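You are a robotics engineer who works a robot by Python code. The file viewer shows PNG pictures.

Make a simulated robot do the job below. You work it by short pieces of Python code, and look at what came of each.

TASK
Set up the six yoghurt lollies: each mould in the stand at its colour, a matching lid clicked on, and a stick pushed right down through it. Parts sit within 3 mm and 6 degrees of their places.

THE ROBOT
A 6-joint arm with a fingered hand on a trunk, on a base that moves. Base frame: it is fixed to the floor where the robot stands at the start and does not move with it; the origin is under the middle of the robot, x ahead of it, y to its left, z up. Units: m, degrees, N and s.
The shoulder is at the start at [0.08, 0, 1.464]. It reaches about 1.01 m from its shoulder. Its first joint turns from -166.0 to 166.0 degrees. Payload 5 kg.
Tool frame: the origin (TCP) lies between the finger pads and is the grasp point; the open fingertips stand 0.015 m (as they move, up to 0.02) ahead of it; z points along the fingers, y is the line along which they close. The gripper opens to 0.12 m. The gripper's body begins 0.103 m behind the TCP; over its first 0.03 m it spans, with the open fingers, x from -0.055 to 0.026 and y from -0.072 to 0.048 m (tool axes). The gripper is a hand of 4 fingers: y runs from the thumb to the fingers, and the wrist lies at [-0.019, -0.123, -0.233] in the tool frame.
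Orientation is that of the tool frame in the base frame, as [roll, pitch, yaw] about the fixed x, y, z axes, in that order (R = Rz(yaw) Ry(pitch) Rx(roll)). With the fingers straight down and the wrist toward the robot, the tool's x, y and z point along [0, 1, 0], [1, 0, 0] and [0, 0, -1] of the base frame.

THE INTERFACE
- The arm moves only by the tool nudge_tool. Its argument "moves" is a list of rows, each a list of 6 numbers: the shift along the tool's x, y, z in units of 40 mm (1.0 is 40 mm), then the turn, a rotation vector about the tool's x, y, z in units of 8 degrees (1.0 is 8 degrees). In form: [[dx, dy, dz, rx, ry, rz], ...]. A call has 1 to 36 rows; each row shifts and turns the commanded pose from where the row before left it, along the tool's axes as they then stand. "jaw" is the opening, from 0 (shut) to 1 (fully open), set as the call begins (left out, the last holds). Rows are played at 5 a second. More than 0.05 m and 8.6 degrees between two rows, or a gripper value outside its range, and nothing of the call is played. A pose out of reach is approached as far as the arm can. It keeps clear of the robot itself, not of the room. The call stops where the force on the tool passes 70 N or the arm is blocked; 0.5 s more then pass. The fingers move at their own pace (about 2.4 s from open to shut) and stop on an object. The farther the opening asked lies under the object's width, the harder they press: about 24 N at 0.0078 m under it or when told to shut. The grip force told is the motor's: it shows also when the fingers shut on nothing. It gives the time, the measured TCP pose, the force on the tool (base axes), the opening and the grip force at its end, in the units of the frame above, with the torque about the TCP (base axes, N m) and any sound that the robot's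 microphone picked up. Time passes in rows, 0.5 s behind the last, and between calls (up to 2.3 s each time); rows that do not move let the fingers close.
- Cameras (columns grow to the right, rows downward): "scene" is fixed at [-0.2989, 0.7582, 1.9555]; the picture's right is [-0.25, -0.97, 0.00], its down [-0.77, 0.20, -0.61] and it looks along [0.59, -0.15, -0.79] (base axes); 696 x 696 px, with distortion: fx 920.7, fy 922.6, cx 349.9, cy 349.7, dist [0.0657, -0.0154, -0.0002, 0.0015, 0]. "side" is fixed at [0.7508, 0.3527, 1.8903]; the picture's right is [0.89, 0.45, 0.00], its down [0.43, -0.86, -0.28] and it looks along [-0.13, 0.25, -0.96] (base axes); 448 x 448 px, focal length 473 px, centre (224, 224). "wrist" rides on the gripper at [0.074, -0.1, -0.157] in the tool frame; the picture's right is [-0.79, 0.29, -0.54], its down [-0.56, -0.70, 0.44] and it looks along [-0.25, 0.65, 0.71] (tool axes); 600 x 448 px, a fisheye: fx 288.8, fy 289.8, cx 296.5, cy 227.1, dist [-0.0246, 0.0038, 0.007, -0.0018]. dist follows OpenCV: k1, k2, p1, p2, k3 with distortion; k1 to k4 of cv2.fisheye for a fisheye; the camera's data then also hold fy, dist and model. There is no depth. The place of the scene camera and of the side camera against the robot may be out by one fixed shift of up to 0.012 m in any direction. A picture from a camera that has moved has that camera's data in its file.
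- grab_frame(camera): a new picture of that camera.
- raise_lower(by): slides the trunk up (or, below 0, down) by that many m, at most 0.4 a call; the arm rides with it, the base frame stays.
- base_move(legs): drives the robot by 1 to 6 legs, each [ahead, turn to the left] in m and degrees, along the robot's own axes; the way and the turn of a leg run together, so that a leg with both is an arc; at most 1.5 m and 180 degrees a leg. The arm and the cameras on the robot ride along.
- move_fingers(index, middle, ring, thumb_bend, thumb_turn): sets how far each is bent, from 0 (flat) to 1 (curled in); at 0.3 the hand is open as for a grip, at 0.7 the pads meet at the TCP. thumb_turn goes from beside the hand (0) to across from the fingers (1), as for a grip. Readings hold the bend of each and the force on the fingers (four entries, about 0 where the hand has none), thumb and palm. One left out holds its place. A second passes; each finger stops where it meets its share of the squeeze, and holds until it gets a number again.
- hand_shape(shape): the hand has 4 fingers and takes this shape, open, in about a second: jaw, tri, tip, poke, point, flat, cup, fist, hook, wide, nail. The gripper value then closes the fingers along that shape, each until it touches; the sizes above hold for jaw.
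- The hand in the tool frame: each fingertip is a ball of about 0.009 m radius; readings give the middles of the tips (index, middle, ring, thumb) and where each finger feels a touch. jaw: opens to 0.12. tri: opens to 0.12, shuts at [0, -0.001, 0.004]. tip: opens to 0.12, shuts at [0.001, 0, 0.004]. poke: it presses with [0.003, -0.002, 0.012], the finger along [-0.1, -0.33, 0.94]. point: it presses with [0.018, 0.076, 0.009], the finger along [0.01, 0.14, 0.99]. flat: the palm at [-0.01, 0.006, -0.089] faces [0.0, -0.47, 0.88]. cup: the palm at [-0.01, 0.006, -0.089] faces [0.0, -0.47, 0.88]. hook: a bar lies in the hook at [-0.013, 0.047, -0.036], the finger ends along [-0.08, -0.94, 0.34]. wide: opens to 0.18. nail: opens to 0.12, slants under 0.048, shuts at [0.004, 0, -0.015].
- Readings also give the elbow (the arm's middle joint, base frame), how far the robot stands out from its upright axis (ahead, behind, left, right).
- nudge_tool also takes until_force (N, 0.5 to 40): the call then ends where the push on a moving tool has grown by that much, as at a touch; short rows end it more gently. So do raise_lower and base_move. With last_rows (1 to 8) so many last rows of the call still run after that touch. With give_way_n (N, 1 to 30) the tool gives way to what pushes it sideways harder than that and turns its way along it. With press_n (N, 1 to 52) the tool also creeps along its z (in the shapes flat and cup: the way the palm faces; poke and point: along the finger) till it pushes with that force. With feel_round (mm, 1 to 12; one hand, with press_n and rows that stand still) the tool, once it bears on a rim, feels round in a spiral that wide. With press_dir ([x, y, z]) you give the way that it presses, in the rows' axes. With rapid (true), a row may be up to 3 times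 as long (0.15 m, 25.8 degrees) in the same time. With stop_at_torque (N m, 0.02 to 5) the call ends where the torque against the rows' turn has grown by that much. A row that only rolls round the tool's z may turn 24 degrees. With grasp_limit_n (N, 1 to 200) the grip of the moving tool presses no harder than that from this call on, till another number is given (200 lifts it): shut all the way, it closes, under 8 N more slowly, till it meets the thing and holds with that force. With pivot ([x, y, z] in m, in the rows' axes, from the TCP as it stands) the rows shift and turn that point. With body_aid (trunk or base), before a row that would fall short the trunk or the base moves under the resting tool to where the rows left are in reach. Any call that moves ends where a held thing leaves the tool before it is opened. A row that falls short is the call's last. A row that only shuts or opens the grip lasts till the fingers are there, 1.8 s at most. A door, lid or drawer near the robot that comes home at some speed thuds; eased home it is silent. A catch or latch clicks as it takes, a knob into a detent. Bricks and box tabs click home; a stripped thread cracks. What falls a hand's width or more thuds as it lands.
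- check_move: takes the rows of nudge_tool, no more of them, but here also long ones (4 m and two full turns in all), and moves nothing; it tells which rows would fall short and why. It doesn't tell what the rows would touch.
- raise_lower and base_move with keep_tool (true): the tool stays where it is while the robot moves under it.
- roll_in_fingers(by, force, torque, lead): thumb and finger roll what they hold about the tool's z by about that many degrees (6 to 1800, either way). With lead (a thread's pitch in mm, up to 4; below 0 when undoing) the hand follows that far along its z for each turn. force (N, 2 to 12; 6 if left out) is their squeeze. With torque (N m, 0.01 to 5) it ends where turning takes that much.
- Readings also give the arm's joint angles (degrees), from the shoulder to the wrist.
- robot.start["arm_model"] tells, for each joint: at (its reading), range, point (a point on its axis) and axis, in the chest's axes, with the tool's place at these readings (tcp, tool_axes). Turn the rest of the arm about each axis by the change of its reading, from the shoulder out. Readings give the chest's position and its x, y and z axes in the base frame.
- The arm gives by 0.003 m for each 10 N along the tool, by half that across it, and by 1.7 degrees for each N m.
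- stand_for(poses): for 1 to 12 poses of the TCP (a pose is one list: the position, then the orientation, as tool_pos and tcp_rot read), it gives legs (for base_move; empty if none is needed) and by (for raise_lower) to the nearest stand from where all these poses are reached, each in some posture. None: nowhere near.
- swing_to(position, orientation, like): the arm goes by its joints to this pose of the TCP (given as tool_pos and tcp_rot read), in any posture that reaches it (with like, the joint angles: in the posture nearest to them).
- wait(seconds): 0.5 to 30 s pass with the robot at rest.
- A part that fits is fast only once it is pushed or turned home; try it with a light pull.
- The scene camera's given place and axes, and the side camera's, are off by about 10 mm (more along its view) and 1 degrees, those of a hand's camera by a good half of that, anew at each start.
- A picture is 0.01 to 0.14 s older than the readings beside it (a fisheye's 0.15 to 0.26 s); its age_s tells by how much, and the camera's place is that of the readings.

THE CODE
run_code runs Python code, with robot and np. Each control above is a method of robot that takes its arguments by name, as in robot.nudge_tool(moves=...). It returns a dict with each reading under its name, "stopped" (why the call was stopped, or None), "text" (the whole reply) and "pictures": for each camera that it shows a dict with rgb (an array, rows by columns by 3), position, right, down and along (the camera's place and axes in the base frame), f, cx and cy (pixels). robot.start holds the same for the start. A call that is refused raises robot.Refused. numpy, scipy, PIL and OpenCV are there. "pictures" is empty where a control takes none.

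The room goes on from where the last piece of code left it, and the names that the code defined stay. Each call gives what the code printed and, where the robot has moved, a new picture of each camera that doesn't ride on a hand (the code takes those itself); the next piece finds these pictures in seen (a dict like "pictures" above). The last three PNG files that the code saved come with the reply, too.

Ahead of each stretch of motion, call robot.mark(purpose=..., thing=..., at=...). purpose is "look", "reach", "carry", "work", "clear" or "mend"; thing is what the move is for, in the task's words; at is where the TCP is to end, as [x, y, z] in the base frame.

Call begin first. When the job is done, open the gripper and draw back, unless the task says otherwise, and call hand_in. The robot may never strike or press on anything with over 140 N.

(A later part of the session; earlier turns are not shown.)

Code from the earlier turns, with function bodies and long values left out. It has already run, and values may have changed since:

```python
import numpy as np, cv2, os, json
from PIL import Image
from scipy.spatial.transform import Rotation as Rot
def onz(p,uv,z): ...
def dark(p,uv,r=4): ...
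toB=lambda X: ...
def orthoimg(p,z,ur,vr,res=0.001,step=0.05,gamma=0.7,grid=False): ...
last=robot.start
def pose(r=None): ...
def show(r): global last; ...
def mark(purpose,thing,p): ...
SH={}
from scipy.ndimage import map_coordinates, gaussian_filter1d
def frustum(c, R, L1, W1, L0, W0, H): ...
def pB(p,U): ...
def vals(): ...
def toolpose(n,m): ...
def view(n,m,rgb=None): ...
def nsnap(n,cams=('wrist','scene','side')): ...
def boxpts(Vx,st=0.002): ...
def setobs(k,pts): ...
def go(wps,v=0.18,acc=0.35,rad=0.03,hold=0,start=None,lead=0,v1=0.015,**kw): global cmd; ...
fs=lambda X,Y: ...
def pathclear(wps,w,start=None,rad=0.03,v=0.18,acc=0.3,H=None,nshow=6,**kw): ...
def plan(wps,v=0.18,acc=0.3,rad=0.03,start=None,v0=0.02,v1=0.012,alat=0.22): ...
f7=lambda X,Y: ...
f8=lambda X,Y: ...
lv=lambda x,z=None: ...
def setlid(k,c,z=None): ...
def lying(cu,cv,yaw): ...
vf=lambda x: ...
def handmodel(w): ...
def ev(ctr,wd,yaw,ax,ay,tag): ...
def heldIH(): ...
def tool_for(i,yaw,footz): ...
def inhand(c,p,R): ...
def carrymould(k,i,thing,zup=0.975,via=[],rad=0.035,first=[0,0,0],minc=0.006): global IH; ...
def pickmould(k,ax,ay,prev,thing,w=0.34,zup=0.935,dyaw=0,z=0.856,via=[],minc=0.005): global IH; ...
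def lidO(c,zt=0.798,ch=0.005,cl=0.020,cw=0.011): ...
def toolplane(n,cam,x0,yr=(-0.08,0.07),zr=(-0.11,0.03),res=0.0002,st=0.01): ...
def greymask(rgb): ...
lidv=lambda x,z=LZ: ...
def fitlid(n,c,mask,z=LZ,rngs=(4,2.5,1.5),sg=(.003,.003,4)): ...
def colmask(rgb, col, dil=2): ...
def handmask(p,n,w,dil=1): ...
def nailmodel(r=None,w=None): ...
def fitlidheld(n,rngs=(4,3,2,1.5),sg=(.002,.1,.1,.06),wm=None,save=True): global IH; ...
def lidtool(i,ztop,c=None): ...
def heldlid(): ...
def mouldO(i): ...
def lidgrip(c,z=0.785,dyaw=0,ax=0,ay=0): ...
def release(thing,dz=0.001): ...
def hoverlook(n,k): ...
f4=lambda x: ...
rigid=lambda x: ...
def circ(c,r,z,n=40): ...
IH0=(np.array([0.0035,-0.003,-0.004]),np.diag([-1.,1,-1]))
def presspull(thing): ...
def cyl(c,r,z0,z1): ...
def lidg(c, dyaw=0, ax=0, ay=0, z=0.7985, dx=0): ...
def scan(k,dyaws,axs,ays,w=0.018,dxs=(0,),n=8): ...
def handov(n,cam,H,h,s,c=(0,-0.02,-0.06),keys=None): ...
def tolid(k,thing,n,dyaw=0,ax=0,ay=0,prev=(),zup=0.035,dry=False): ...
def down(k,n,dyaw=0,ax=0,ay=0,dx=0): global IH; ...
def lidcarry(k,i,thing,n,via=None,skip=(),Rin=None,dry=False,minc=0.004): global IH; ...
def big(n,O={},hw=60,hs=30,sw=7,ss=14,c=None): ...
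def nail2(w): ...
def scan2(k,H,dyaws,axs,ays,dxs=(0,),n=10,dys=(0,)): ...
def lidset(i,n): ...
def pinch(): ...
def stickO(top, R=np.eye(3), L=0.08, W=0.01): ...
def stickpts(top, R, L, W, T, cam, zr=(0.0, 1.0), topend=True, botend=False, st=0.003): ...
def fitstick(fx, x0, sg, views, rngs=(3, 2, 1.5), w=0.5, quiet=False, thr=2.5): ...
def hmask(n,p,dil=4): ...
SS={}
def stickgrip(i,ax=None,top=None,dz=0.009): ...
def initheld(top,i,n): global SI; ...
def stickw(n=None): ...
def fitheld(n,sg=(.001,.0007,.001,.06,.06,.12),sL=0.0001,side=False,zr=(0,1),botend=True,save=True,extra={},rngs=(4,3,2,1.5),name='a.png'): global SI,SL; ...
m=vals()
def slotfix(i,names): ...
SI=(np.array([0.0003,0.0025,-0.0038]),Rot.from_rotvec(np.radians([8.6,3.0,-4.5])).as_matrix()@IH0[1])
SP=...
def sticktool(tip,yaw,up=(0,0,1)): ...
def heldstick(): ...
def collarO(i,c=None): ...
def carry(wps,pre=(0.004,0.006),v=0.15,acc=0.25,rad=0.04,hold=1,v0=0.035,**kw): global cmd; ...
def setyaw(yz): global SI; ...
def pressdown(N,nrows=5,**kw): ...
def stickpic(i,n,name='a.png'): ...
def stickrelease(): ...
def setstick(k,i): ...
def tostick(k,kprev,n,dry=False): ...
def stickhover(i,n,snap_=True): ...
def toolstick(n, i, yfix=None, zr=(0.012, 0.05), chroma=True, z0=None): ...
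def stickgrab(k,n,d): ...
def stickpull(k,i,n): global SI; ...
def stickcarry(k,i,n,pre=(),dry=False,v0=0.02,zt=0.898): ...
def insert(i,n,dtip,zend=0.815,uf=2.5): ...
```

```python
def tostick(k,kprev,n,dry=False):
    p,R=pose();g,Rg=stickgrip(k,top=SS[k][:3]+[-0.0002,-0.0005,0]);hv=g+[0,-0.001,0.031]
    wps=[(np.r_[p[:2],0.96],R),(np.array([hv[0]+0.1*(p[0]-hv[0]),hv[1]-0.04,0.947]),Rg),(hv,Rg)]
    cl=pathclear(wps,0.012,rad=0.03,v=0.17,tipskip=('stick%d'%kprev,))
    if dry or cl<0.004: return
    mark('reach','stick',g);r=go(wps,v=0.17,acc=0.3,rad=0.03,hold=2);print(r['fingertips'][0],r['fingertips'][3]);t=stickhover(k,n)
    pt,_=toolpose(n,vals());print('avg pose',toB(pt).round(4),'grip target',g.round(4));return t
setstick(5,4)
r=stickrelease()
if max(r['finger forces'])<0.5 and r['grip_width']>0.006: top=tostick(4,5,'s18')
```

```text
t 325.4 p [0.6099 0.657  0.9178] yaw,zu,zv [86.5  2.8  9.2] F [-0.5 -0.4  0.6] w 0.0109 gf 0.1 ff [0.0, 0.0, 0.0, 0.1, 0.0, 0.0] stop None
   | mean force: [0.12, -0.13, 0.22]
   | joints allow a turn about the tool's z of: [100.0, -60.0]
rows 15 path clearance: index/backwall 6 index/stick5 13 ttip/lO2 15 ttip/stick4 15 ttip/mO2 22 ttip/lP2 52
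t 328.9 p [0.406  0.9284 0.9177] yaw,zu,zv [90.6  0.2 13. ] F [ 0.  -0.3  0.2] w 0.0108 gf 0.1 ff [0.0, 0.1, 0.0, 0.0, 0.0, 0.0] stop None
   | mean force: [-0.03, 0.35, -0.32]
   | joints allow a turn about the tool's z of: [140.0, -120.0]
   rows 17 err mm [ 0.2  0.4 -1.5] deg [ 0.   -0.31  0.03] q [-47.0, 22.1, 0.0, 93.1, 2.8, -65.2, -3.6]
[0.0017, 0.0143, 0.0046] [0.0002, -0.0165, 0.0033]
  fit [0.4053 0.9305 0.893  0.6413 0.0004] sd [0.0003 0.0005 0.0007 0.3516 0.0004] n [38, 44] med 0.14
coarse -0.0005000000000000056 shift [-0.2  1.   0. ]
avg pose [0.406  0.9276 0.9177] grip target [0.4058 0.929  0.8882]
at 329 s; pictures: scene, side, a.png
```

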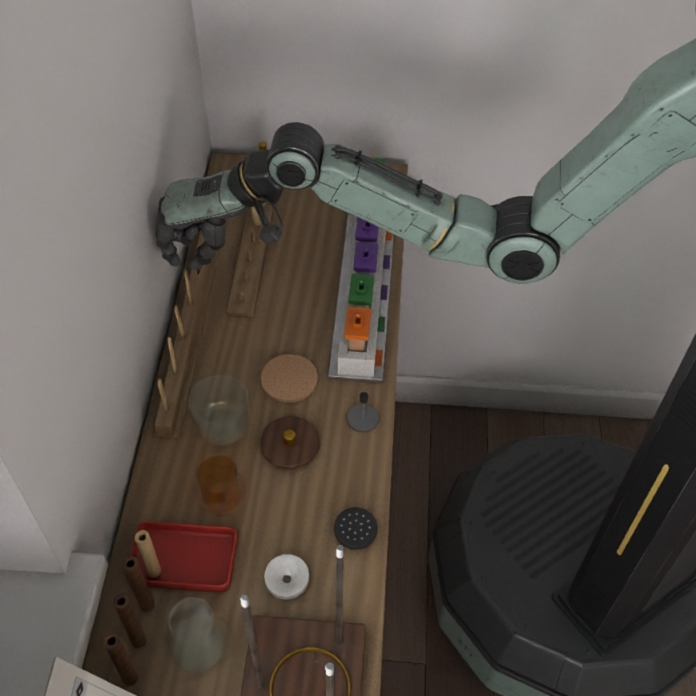

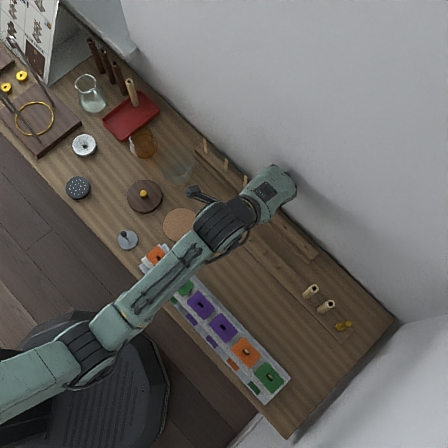

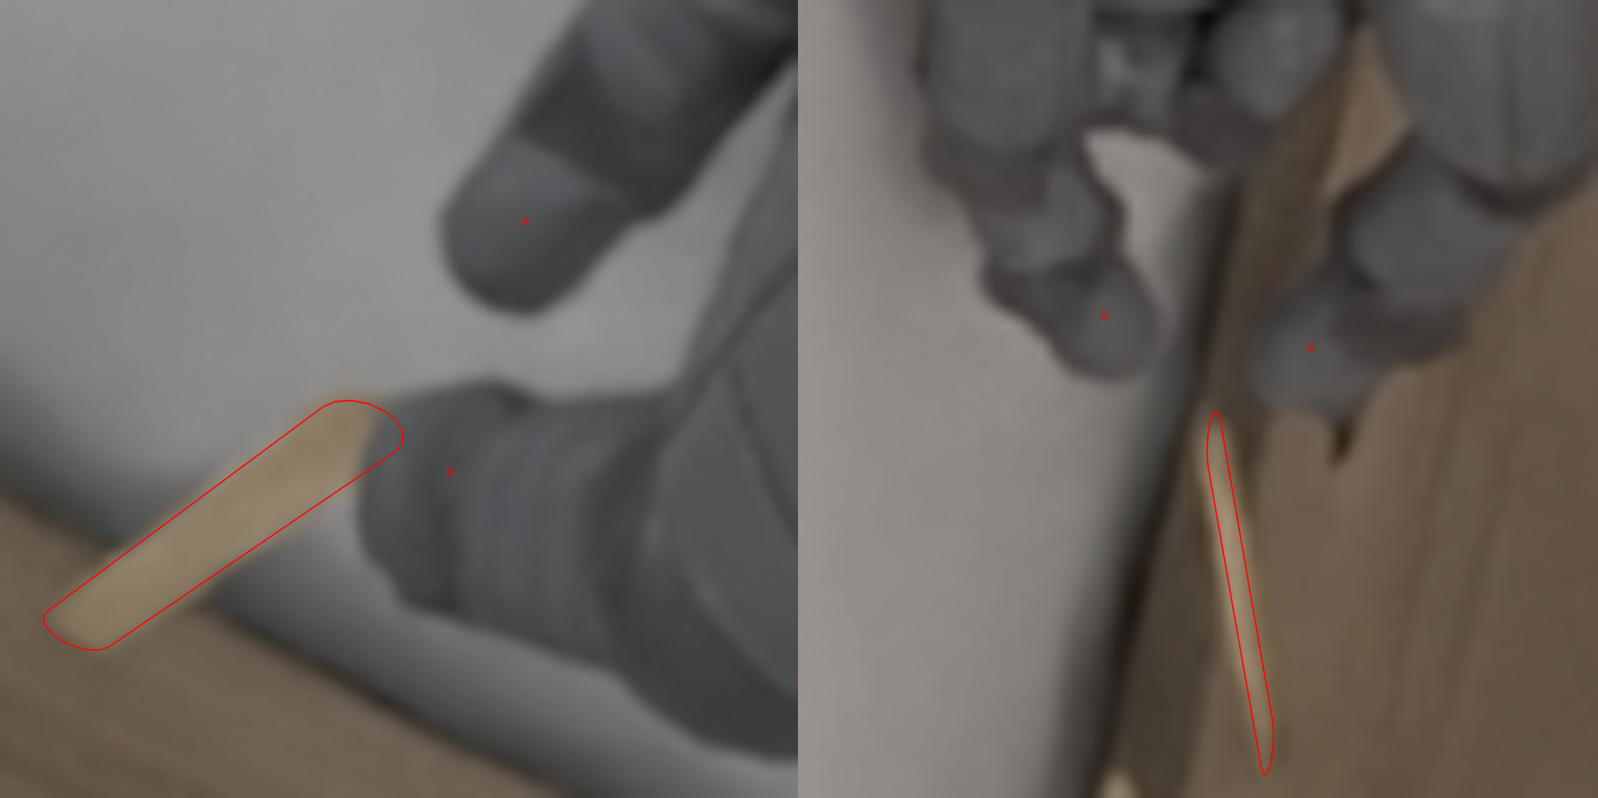

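```python
def stickfetch(k,i,n,d):
    global SI
    if not stickgrab(k,n+'g',np.array(d)): print('check the grip');return
    pt,_=toolpose(n+'g',vals());ru=toolstick(n+'g',k,0.0023,zr=(0.025,0.06))
    SI=(np.array([-ru,0.0024,-0.0043]),Rot.from_rotvec(np.radians([8.7,2.2,-5])).as_matrix()@IH0[1])
    mark('carry','stick',[SP[i][0],SP[i][1],0.918])
    return stickcarry(k,i,n,pre=(0.004,0.007,0.01,0.012),v0=0.065)
r=stickfetch(4,3,'s19',[0.0008,0.0003,-0.0293])
```

```text
t 330.6 p [0.4068 0.9294 0.886 ] yaw,zu,zv [90.6  0.2 13.1] F [0.3 0.3 0. ] w 0.0108 gf 0.0 ff [0.0, 0.0, 0.0, 0.1, 0.0, 0.0] stop None
   | joints allow a turn about the tool's z of: [130.0, -110.0]
   rows 6 err mm [ 0.   0.6 -2.4] deg [-0.1 -0.  -0. ] q [-46.9, 20.9, 0.0, 89.6, 3.1, -60.4, -4.0]
t 332.1 p [0.4068 0.9295 0.8859] yaw,zu,zv [90.4  0.  13.2] F [-0.6  0.4  0.2] w 0.0 gf 11.6 ff [10.5, 0.0, 0.1, 0.1, 10.2, 0.1] stop None
   | mean force: [-0.05, 0.03, 0.22]
   | touch: [[0.0027, 0.0001, 0.0038], -, -, [0.0019, -0.0021, 0.0038]]
   | joints allow a turn about the tool's z of: [130.0, -110.0]
[0.0037, 0.0059, 0.0045] [-0.0003, -0.0101, 0.0026]
s19g rel u -1.2 abs 0.4053 pose [0.4065 0.9286 0.886 ]
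s19g rel u -1.2 abs 0.4053 pose [0.4065 0.9286 0.886 ]
rows 14 path clearance: mid/backwall 7 held/lP2 11 held/rack 14 held/mP1 22 held/lP1 39 held/lO2 41
t 336.4 p [0.5433 0.6575 0.9953] yaw,zu,zv [85.5  2.4  8.5] F [-0.5 -0.5  0.4] w 0.0 gf 11.4 ff [10.9, 0.1, 0.1, 0.0, 10.8, 0.0] stop None
   | mean force: [0.36, -0.01, -0.15]
   | touch: [[0.0032, -0.0011, 0.004], -, -, [0.0034, -0.0028, 0.0038]]
   | joints allow a turn about the tool's z of: [70.0, -40.0]
   rows 20 err mm [-0.4  0.1  1.9] q [-20.5, 2.3, 0.0, 139.7, 16.5, -98.4, -16.4]
  fit [-0.0008 -0.0004 -0.0001 -0.0495 -0.0026  0.0133  0.      0.0003 -0.0006  0.0003] sd [0.0003 0.0003 0.0005 0.0044 0.0043 0.0092 0.0001 0.0007 0.0003 0.0007] n [52, 64] med 0.31
top [0.5414 0.659  0.9999] tip [0.5416 0.6539 0.9001] up [-0.002  0.051  0.999] yaw 1.1 L 0.1 in tool [ 0.002   0.0024 -0.0042] [11.5  2.  -5.8]
at 336 s; pictures: scene, side, b.png, a.png
```

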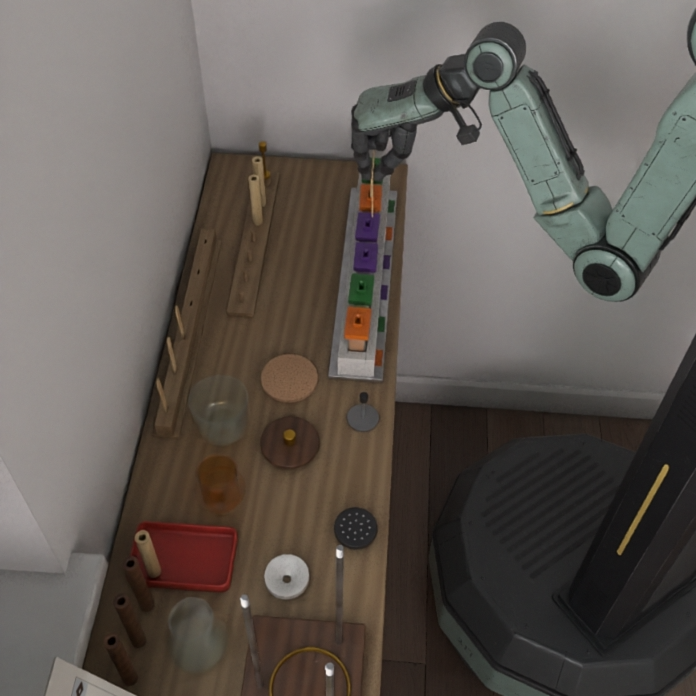

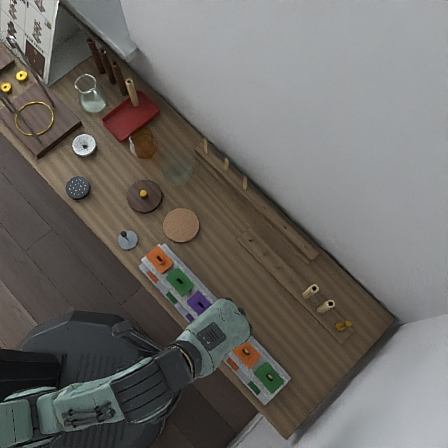

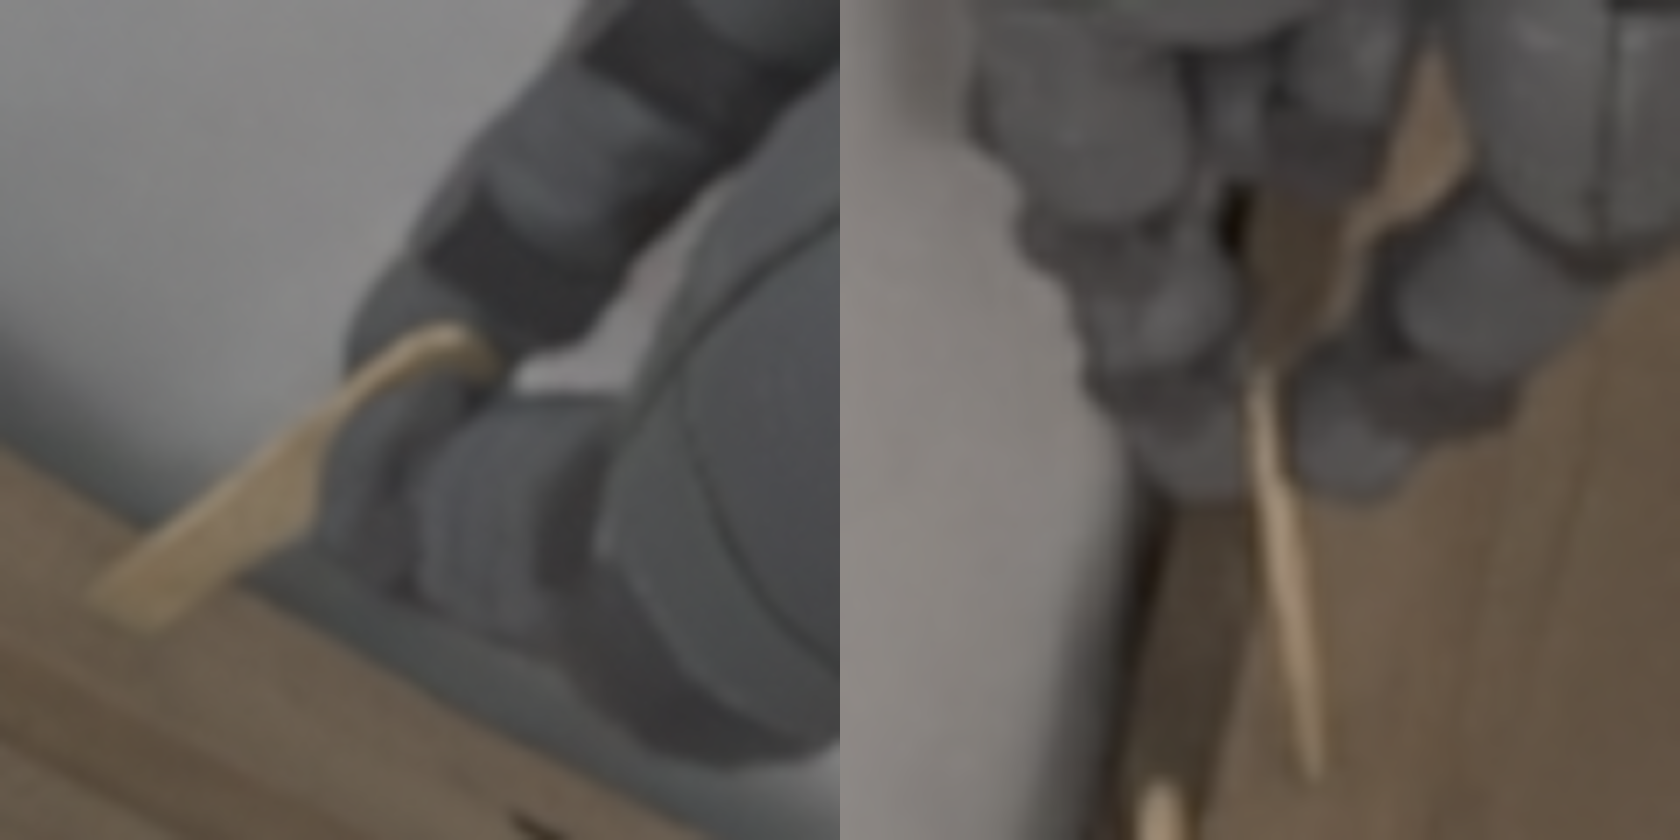

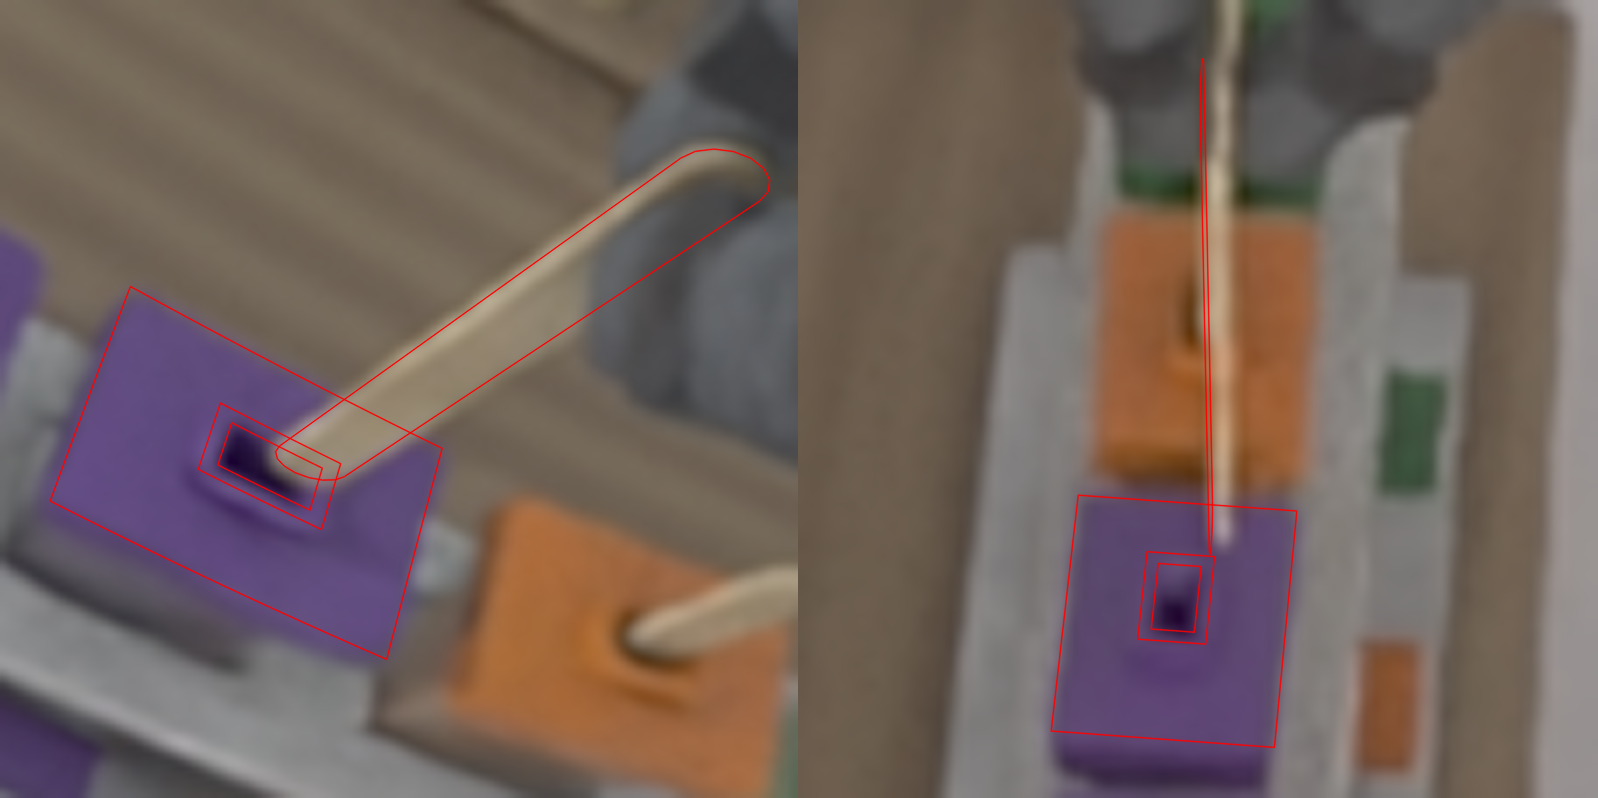

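```python
def priortouch(r,tilt=None,x=None,dz=0.0):
    global SI
    t=r['touch'];mid=(np.array(t[0])+np.array(t[3]))/2
    R_=SI[1] if tilt is None else Rot.from_rotvec(np.radians([tilt,2.2,-5])).as_matrix()@IH0[1]
    top=np.array([SI[0][0] if x is None else x,0,SI[0][2]+dz]);top[1]=mid[1]+R_[1,2]/R_[2,2]*(top[2]-mid[2]);SI=(top,R_);print('prior',top.round(4))
priortouch(last,10.5,0.003,-0.001)
_=fitheld('s19',sg=(.0015,.0007,.001,.04,.05,.01),extra=collarO(3))
def sceneoff(n,i,zt=None):
    # offset in v between the stick's tip and the slot, both seen in the scene camera
    m=vals();ps=view('scene',m,SH[n]['scene']['rgb']);t,Rs,b=stickw(n);a=ps['rgb'];g=a[...,0]*0.3+a[...,1]*0.7
    out=[]
    for h in(0.006,0.009,0.012,0.016,0.02):
        dv=np.arange(-0.005,0.00501,0.0002);uv=pB(ps,b+Rs[:,2]*h+np.outer(dv,[0,1,0]));pr=map_coordinates(g,[uv[:,1],uv[:,0]],order=3,mode='nearest');w_=np.clip(pr-(pr.max()+np.median(pr))/2,0,None);out.append((w_*dv).sum()/w_.sum())
    c=np.array([SP[i][0],SP[i][1],0.8835]);sl=toB(onz(ps,dark(ps,pB(ps,c)[0],r=4),0.8835)[0])
    print('stick v offsets',(np.array(out)*1000).round(1),'tip',b.round(4),'slot',sl.round(4));return sl[1]-(b[1]+np.median(out))
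dv=sceneoff('s19',3);print(dv)
```

```text
prior [ 0.003  -0.0002 -0.0052]
  fit [ 0.0001  0.0007  0.0014 -0.0114 -0.0084 -0.012  -0.      0.     -0.0007  0.    ] sd [0.0003 0.0004 0.0008 0.0042 0.0043 0.009  0.0001 0.0007 0.0003 0.0007] n [53, 61] med 0.16
top [0.5402 0.6572 1.0019] tip [0.5408 0.6528 0.902 ] up [-0.006  0.044  0.999] yaw -0.4 L 0.1 in tool [ 0.003   0.0008 -0.0065] [11.1  1.6 -4.4]
stick v offsets [-0.6 -0.6 -0.8 -0.8 -0.9] tip [0.5408 0.6528 0.902 ] slot [0.5421 0.6589 0.8835]
0.006882903418608199
at 336 s; pictures: a.png
```

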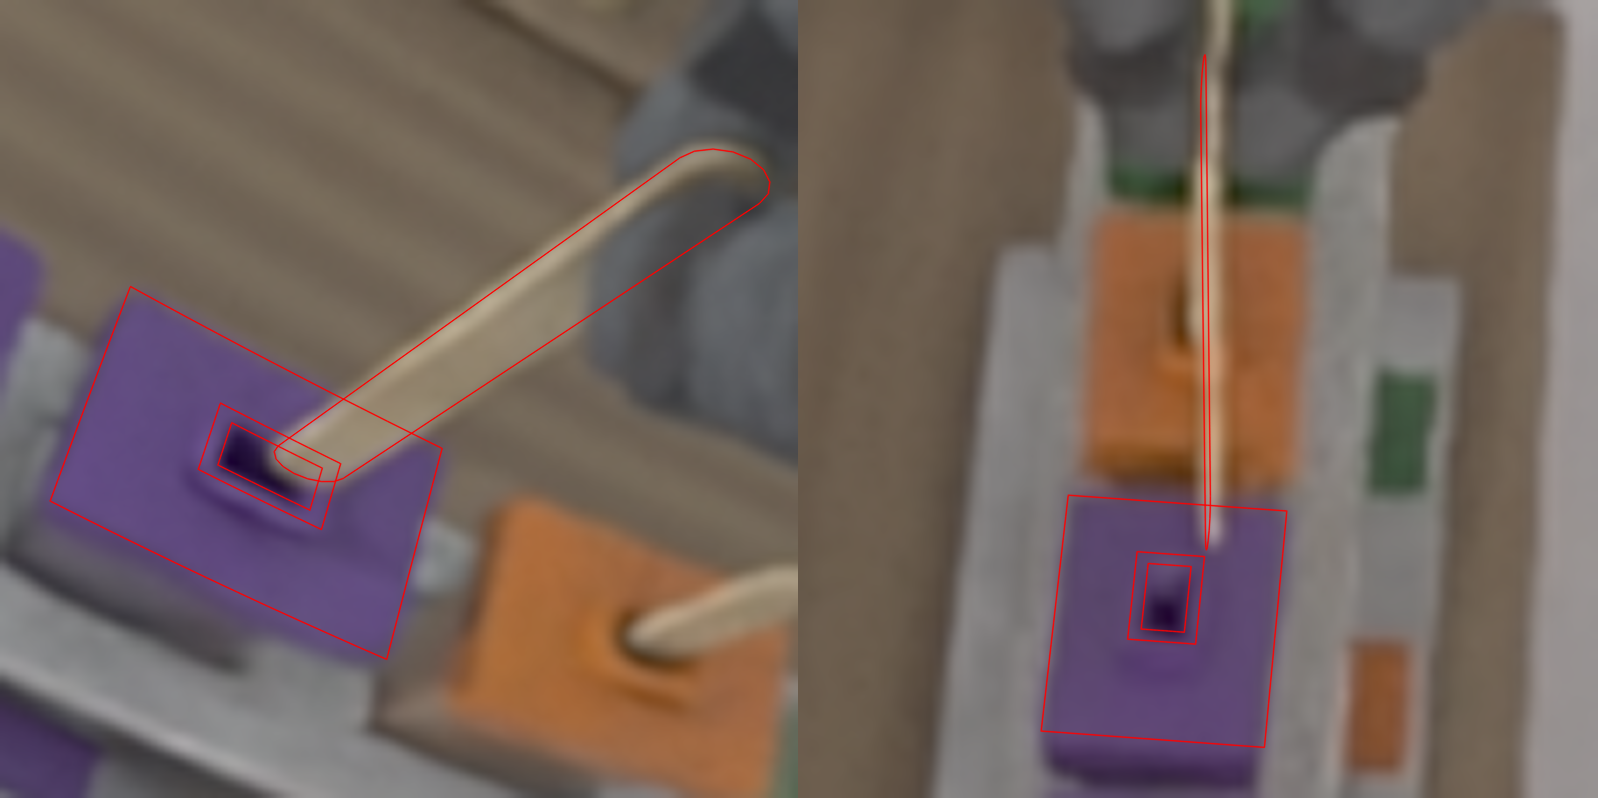

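```python
def insert(i,n,dtip,zend=0.815,uf=2.5):
    b=stickw()[2];c=np.r_[b[:2]+dtip,SP[i][2]];z1=min(b[2]-0.003,0.8915+np.linalg.norm(dtip)*0.7)
    p1,R1=sticktool([c[0],c[1],z1],c[2]);p2,_=sticktool([c[0],c[1],zend],c[2]);mark('work','stick',p2+[0,0,0.008])
    r=go([(p1,R1),(p2,R1)],v=0.024,rad=0.001,until_force=uf);z=stickw()[2][2];print('tip z at stop',round(z,4))
    if z<0.828 and r['stopped']: r=pressdown(6,4);print('tip z pressed',round(stickw()[2][2],4))
    stickpic(i,n);return z<0.828
ok=insert(3,'s20',np.array([0.0014,0.0069]))
```

```text
t 340.9 p [0.5462 0.6608 0.9171] yaw,zu,zv [85.2  2.1 11.1] F [0.2 0.2 1.4] w 0.0 gf 12.2 ff [11.8, 0.0, 0.0, 0.0, 11.9, 0.1] stop stopped in row 20: the force on the tool changed by as much as was asked; the commanded pose now lies on the row's line, as far along as the tool got
   | touch: [[0.0028, -0.0005, 0.004], -, -, [0.0038, -0.0035, 0.0041]]
   | joints allow a turn about the tool's z of: [90.0, -70.0]
   | stopped in row 20: the force on the tool changed by as much as was asked; the commanded pose now lies on the row's line, as far along as the tool got
   rows 20 err mm [1.  0.5 8.6] deg [ 0.01 -0.1   0.49] q [-19.3, -6.8, 0.0, 131.6, 18.6, -79.9, -22.1]
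tip z at stop 0.8236
t 341.9 p [0.5459 0.661  0.917 ] yaw,zu,zv [85.2  2.2 11.3] F [1.  0.6 6.1] w 0.0 gf 12.7 ff [12.3, 0.1, 0.1, 0.0, 12.3, 0.0] stop None
   | mean force: [0.83, -0.16, 4.11]
   | touch: [[0.0026, -0.0004, 0.0034], -, -, [0.0028, -0.0025, 0.0041]]
   | joints allow a turn about the tool's z of: [90.0, -70.0]
tip z pressed 0.8235
tip [0.5427 0.6592 0.8232]
at 342 s; pictures: scene, side, a.png
```

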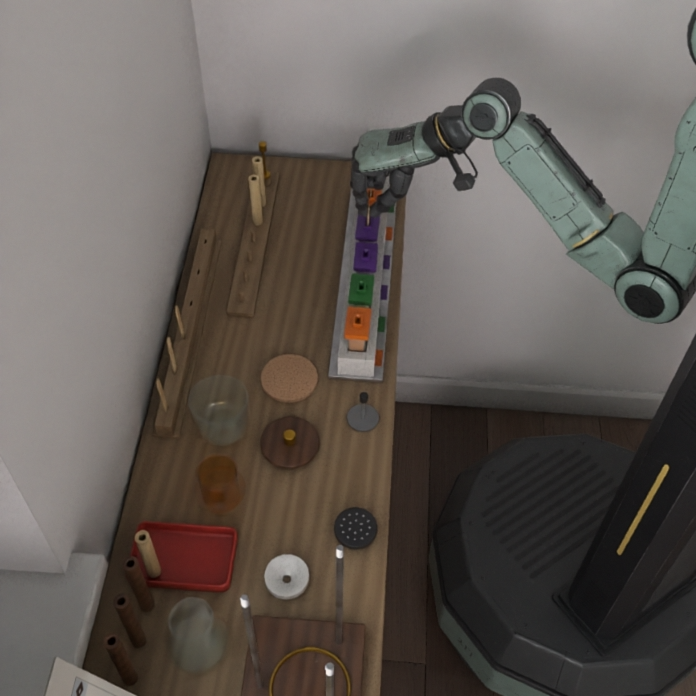

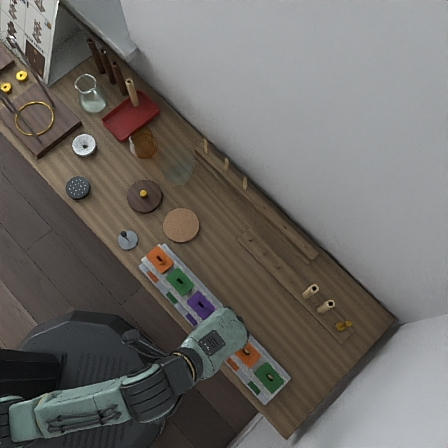

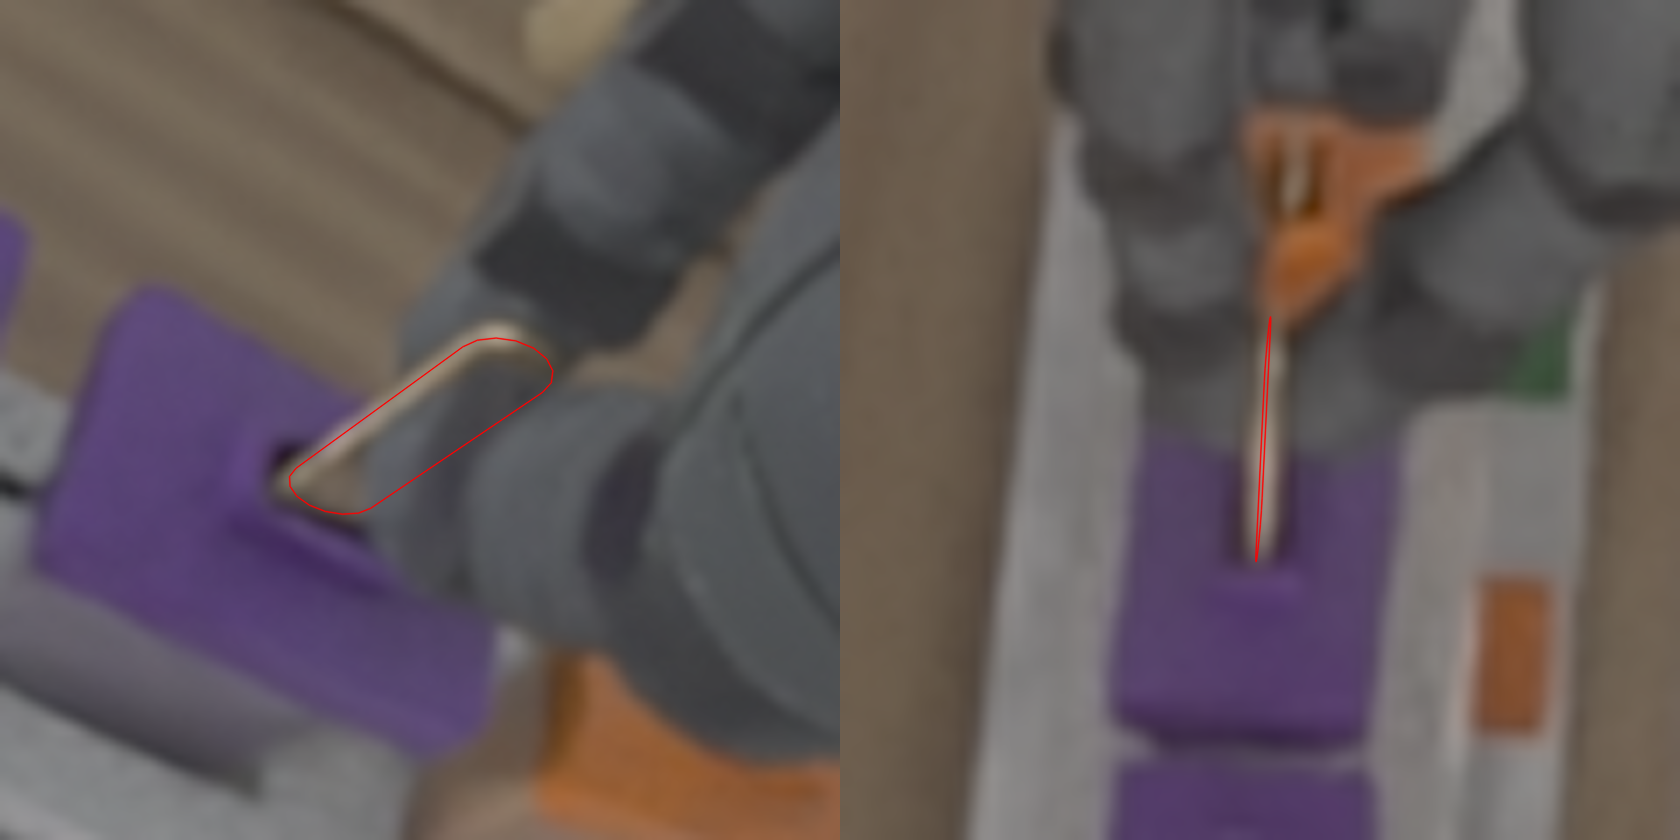

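```python
setstick(4,3)
r=stickrelease()
if max(r['finger forces'])<0.5 and r['grip_width']>0.006: top=tostick(3,4,'s21')
```

```text
t 343.9 p [0.5458 0.661  0.9169] yaw,zu,zv [85.2  2.2 11.2] F [-0.8 -0.3  0. ] w 0.0149 gf 0.1 ff [0.1, 0.0, 0.1, 0.0, 0.1, 0.1] stop None
   | mean force: [0.04, 0.1, 0.51]
   | joints allow a turn about the tool's z of: [90.0, -70.0]
rows 15 path clearance: index/backwall 5 ttip/lP2 11 ttip/stick3 15 index/stick4 16 ttip/mP1 20 ttip/lP1 54
t 347.6 p [0.3373 0.9251 0.915 ] yaw,zu,zv [90.6  0.1 12.6] F [0.4 0.8 0.6] w 0.0148 gf 0.0 ff [0.0, 0.0, 0.0, 0.1, 0.1, 0.0] stop None
   | mean force: [-0.2, 0.43, -0.28]
   | joints allow a turn about the tool's z of: [130.0, -130.0]
   rows 17 err mm [-0.6 -2.3 -4.1] deg [ 0.4  -0.2  -0.04] q [-54.6, 22.0, 0.0, 93.1, -3.3, -65.5, 3.7]
[0.0022, 0.015, 0.005] [0.0005, -0.0161, 0.0035]
  fit [ 0.3332  0.9298  0.893  -1.4759  0.    ] sd [0.0003 0.0005 0.0007 0.3522 0.0004] n [38, 44] med 0.24
coarse -0.003500000000000003 shift [-4.4  0.9 -0. ]
avg pose [0.3371 0.9248 0.9153] grip target [0.3379 0.9284 0.8881]
at 348 s; pictures: scene, side, a.png
```

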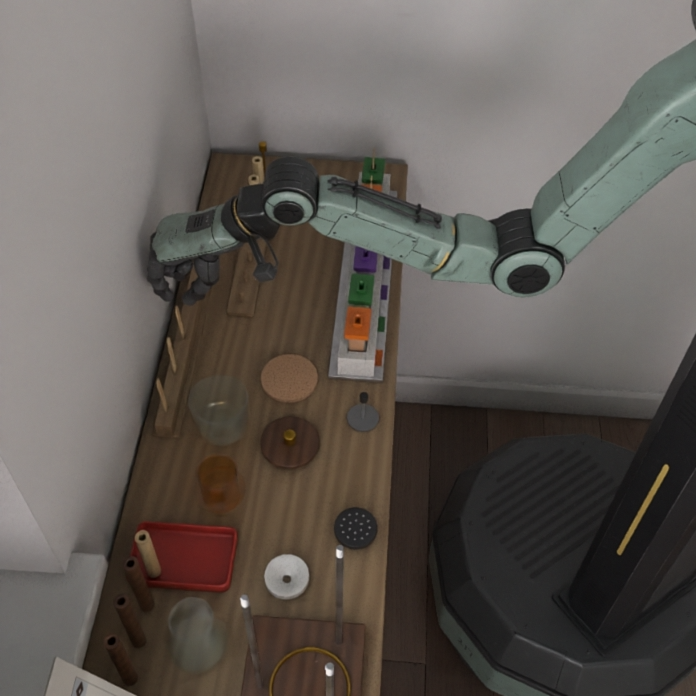

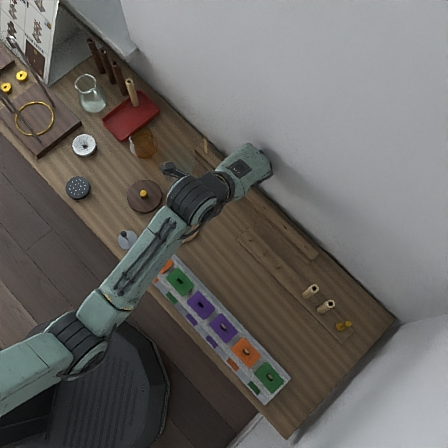

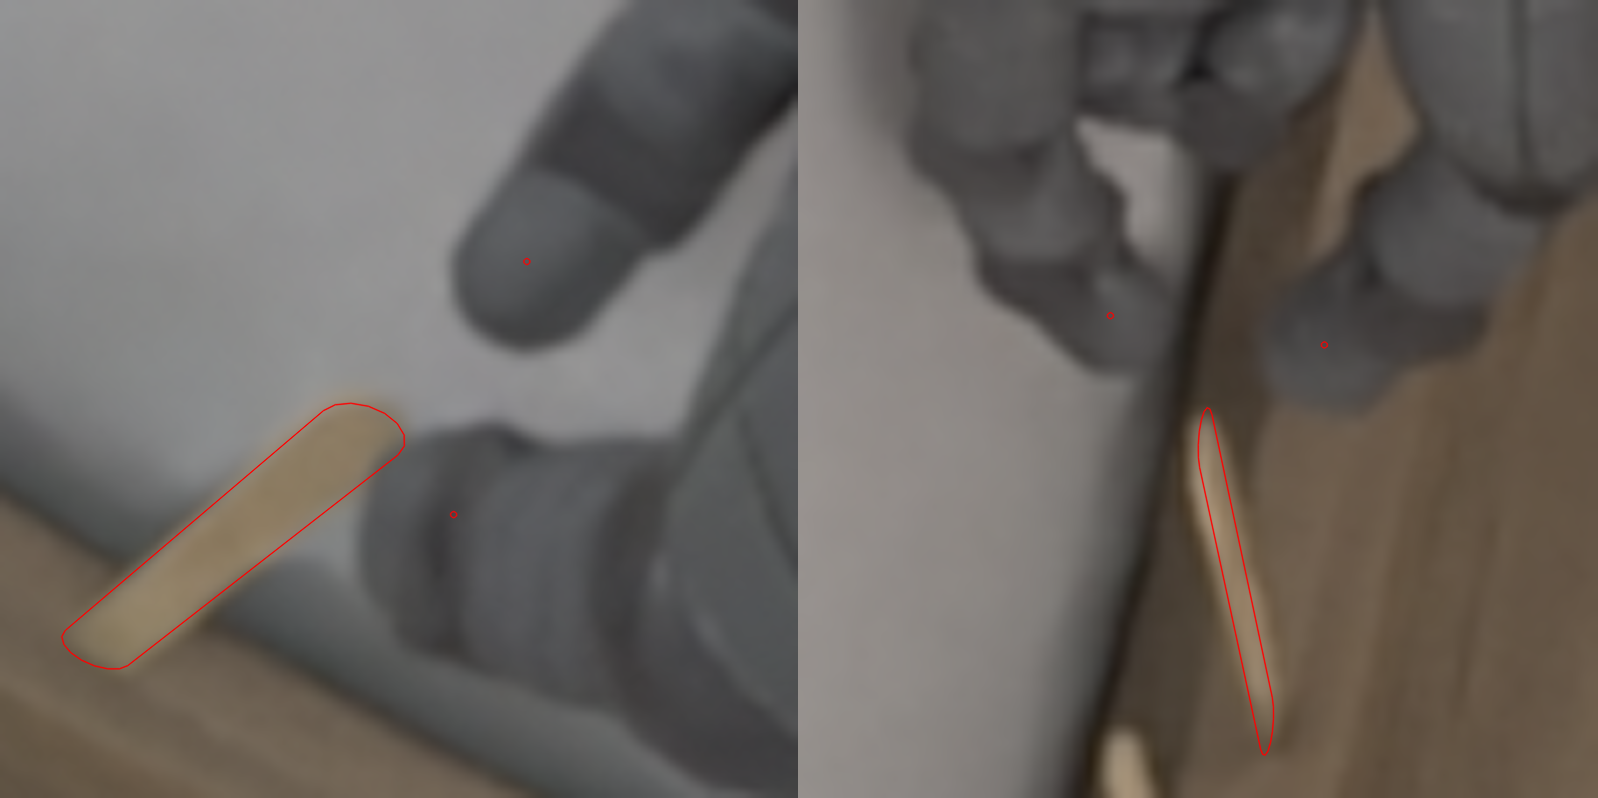

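```python
ur=(0.15,0.60);vr=(0.895,0.975)
Image.fromarray(np.vstack([orthoimg(view(c,m,SH[n][c]['rgb']),0.815,ur,vr,res=0.0003,step=0.05,grid=True) for n,c in(('l42','side'),('s20','side'),('l42','scene'),('s16','scene'),('s20','scene'))])).save('a.png')
```

```text
at 348 s; pictures: a.png
```

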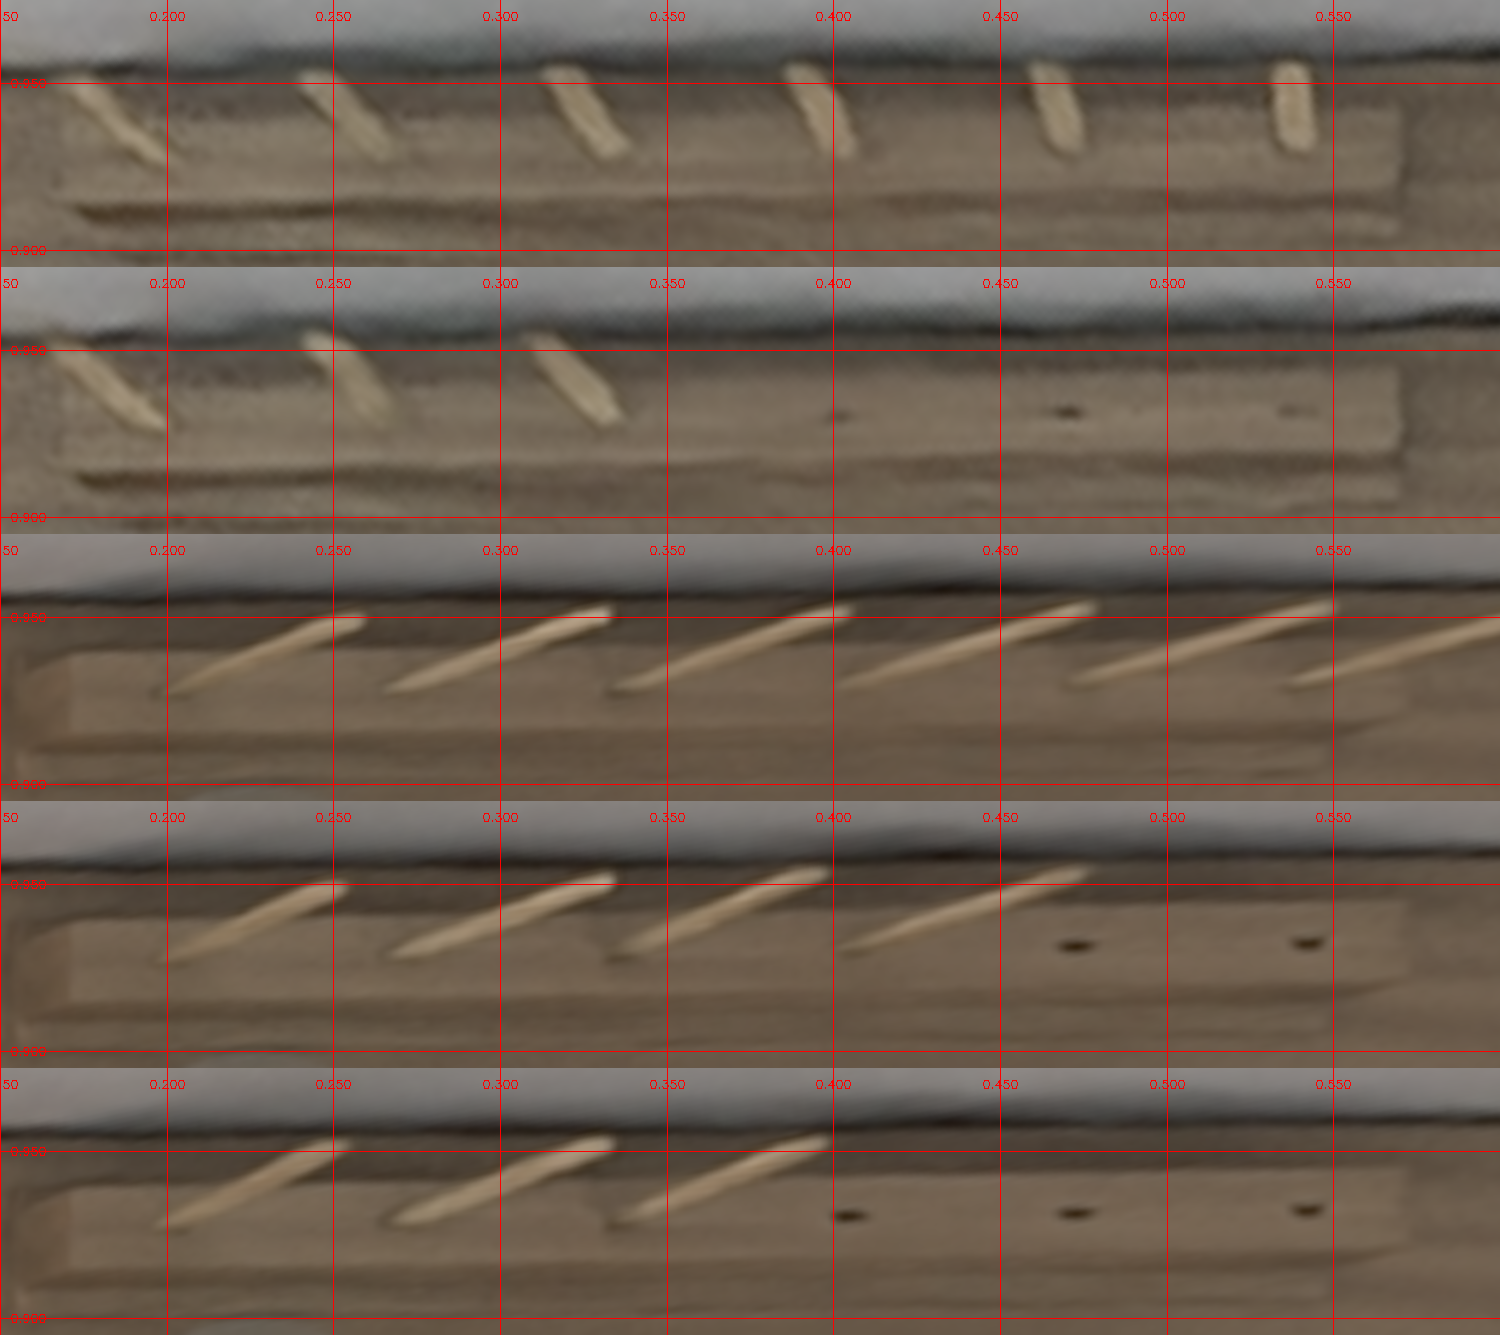

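```python
def stickgrab(k,n,d):
    p,R=pose();g=p+d;mark('reach','stick',g)
    r=go([(np.r_[g[:2],p[2]-0.008],R),(g,R)],v=0.025,rad=0.004,until_force=2)
    if r['stopped'] is not None: return None
    r=show(robot.nudge_tool(moves=[[0]*6]*3,jaw=0,grasp_limit_n=12));print(r['fingertips'][0],r['fingertips'][3])
    s=nsnap(n);Image.fromarray(big(n,hw=60,sw=7,hs=35,ss=12,c=g-[0,0,.01])).save('b.png')
    t=r['touch']
    if t[0] is None or t[3] is None: return None
    mid=(np.array(t[0])+np.array(t[3]))/2;ru=toolstick(n,k,(pose()[1]@mid)[1],zr=(0.025,0.06))
    return ru if min(r['finger forces'][0],r['finger forces'][4])>4 and abs(ru+mid[0])<0.003 else None
def stickfetch(k,i,n,d):
    global SI
    ru=stickgrab(k,n+'g',np.array(d))
    if ru is None: print('check the grip');return
    pt,_=toolpose(n+'g',vals());ft=np.array(last['fingertips'])
    SI=(np.array([-ru,0,pt[2]-0.893]),Rot.from_rotvec(np.radians([9.7,SS[k][4],-5])).as_matrix()@IH0[1]);priortouch(last)
    mark('carry','stick',[SP[i][0],SP[i][1],0.918])
    r=stickcarry(k,i,n,pre=(0.004,0.007,0.01,0.012),v0=0.065)
    if r is not None:
        priortouch(r);fitheld(n,sg=(.001,.0007,.001,.04,.05,.01),extra=collarO(i));dv=sceneoff(n,i);print('dv',round(dv,4),'du',round(SP[i][0]-stickw(n)[2][0],4))
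    return r
SS[3][:3]=[0.3332,0.9295,0.893];SS[3][4]=-1.8
SS[1][:3]=[0.1967,0.9272,0.893];SS[1][4]=-1.5;SS[2][1]+=0.0005
for i in(1,2,3): setobs('stick%d'%i,boxpts(frustum(SS[i][:3],np.eye(3),.01,.002,.01,.002,.08),0.0015))
r=stickfetch(3,2,'s22',[-0.002,0.0025,-0.0268])
```

```text
t 349.1 p [0.3337 0.9285 0.8882] yaw,zu,zv [90.6  0.1 12.6] F [-1.1 -0.2  1.1] w 0.0148 gf 0.0 ff [0.0, 0.0, 0.0, 0.0, 0.0, 0.0] stop None
   | joints allow a turn about the tool's z of: [120.0, -120.0]
   rows 6 err mm [-1.6  0.9  0. ] deg [ 0. -0. -0.] q [-54.8, 21.3, 0.0, 89.5, -3.6, -61.3, 4.2]
t 350.8 p [0.334  0.9291 0.8881] yaw,zu,zv [90.6  0.1 12.6] F [ 0.1 -0.5 -0.3] w 0.0013 gf 12.5 ff [8.7, 0.0, 0.1, 0.1, 9.4, 0.0] stop None
   | mean force: [-0.18, -0.12, -0.02]
   | touch: [[0.0015, 0.0024, 0.0032], -, -, [0.0011, -0.0001, 0.0042]]
   | joints allow a turn about the tool's z of: [120.0, -120.0]
[0.0029, 0.0086, 0.0037] [-0.0002, -0.0068, 0.0025]
s22g rel u -2.0 abs 0.332 pose [0.334  0.9281 0.8889]
prior [ 0.002   0.0025 -0.0041]
rows 14 path clearance: mid/backwall 6 held/lP1 11 held/rack 16 held/mP2 21 held/lG1 39 held/lP2 41
t 355.0 p [0.4798 0.6553 0.9913] yaw,zu,zv [84.1 -1.4  9.7] F [0.  0.2 0. ] w 0.0026 gf 11.9 ff [9.3, 0.0, 0.0, 0.1, 9.4, 0.2] stop None
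   | mean force: [0.08, -0.33, 0.34]
   | touch: [[0.0022, 0.0017, 0.0027], -, -, [0.0013, 0.0002, 0.0038]]
   | joints allow a turn about the tool's z of: [60.0, -50.0]
   rows 20 err mm [ 2.7  0.2 -2.2] q [-29.2, -2.4, 0.0, 143.4, 13.0, -95.6, -7.7]
  fit [-0.0004  0.0002  0.0005  0.0137  0.007  -0.0172 -0.     -0.0002 -0.0018 -0.0003] sd [0.0002 0.0003 0.0005 0.0035 0.0039 0.009  0.0001 0.0007 0.0003 0.0007] n [50, 66] med 0.22
top [0.4778 0.6566 0.9972] tip [0.4767 0.658  0.8973] up [ 0.011 -0.014  1.   ] yaw -1.6 L 0.1 in tool [ 0.0023  0.0026 -0.0046] [ 8.9 -1.5 -4. ]
prior [ 0.0023  0.0022 -0.0046]
  fit [-0.0002  0.      0.0009  0.0005  0.     -0.0141 -0.     -0.0002 -0.0015 -0.0003] sd [0.0003 0.0004 0.0008 0.0037 0.004  0.009  0.0001 0.0007 0.0004 0.0007] n [50, 67] med 0.18
top [0.4776 0.6563 0.9981] tip [0.4765 0.6577 0.8981] up [ 0.011 -0.014  1.   ] yaw -2.4 L 0.1 in tool [ 0.0025  0.0023 -0.0055] [ 8.9 -1.5 -3.2]
stick v offsets [-1.6 -1.5 -1.4 -1.5 -1.6] tip [0.4765 0.6577 0.8981] slot [0.4752 0.657  0.8835]
dv 0.0008 du -0.001
at 355 s; pictures: scene, side, b.png, a.png
```

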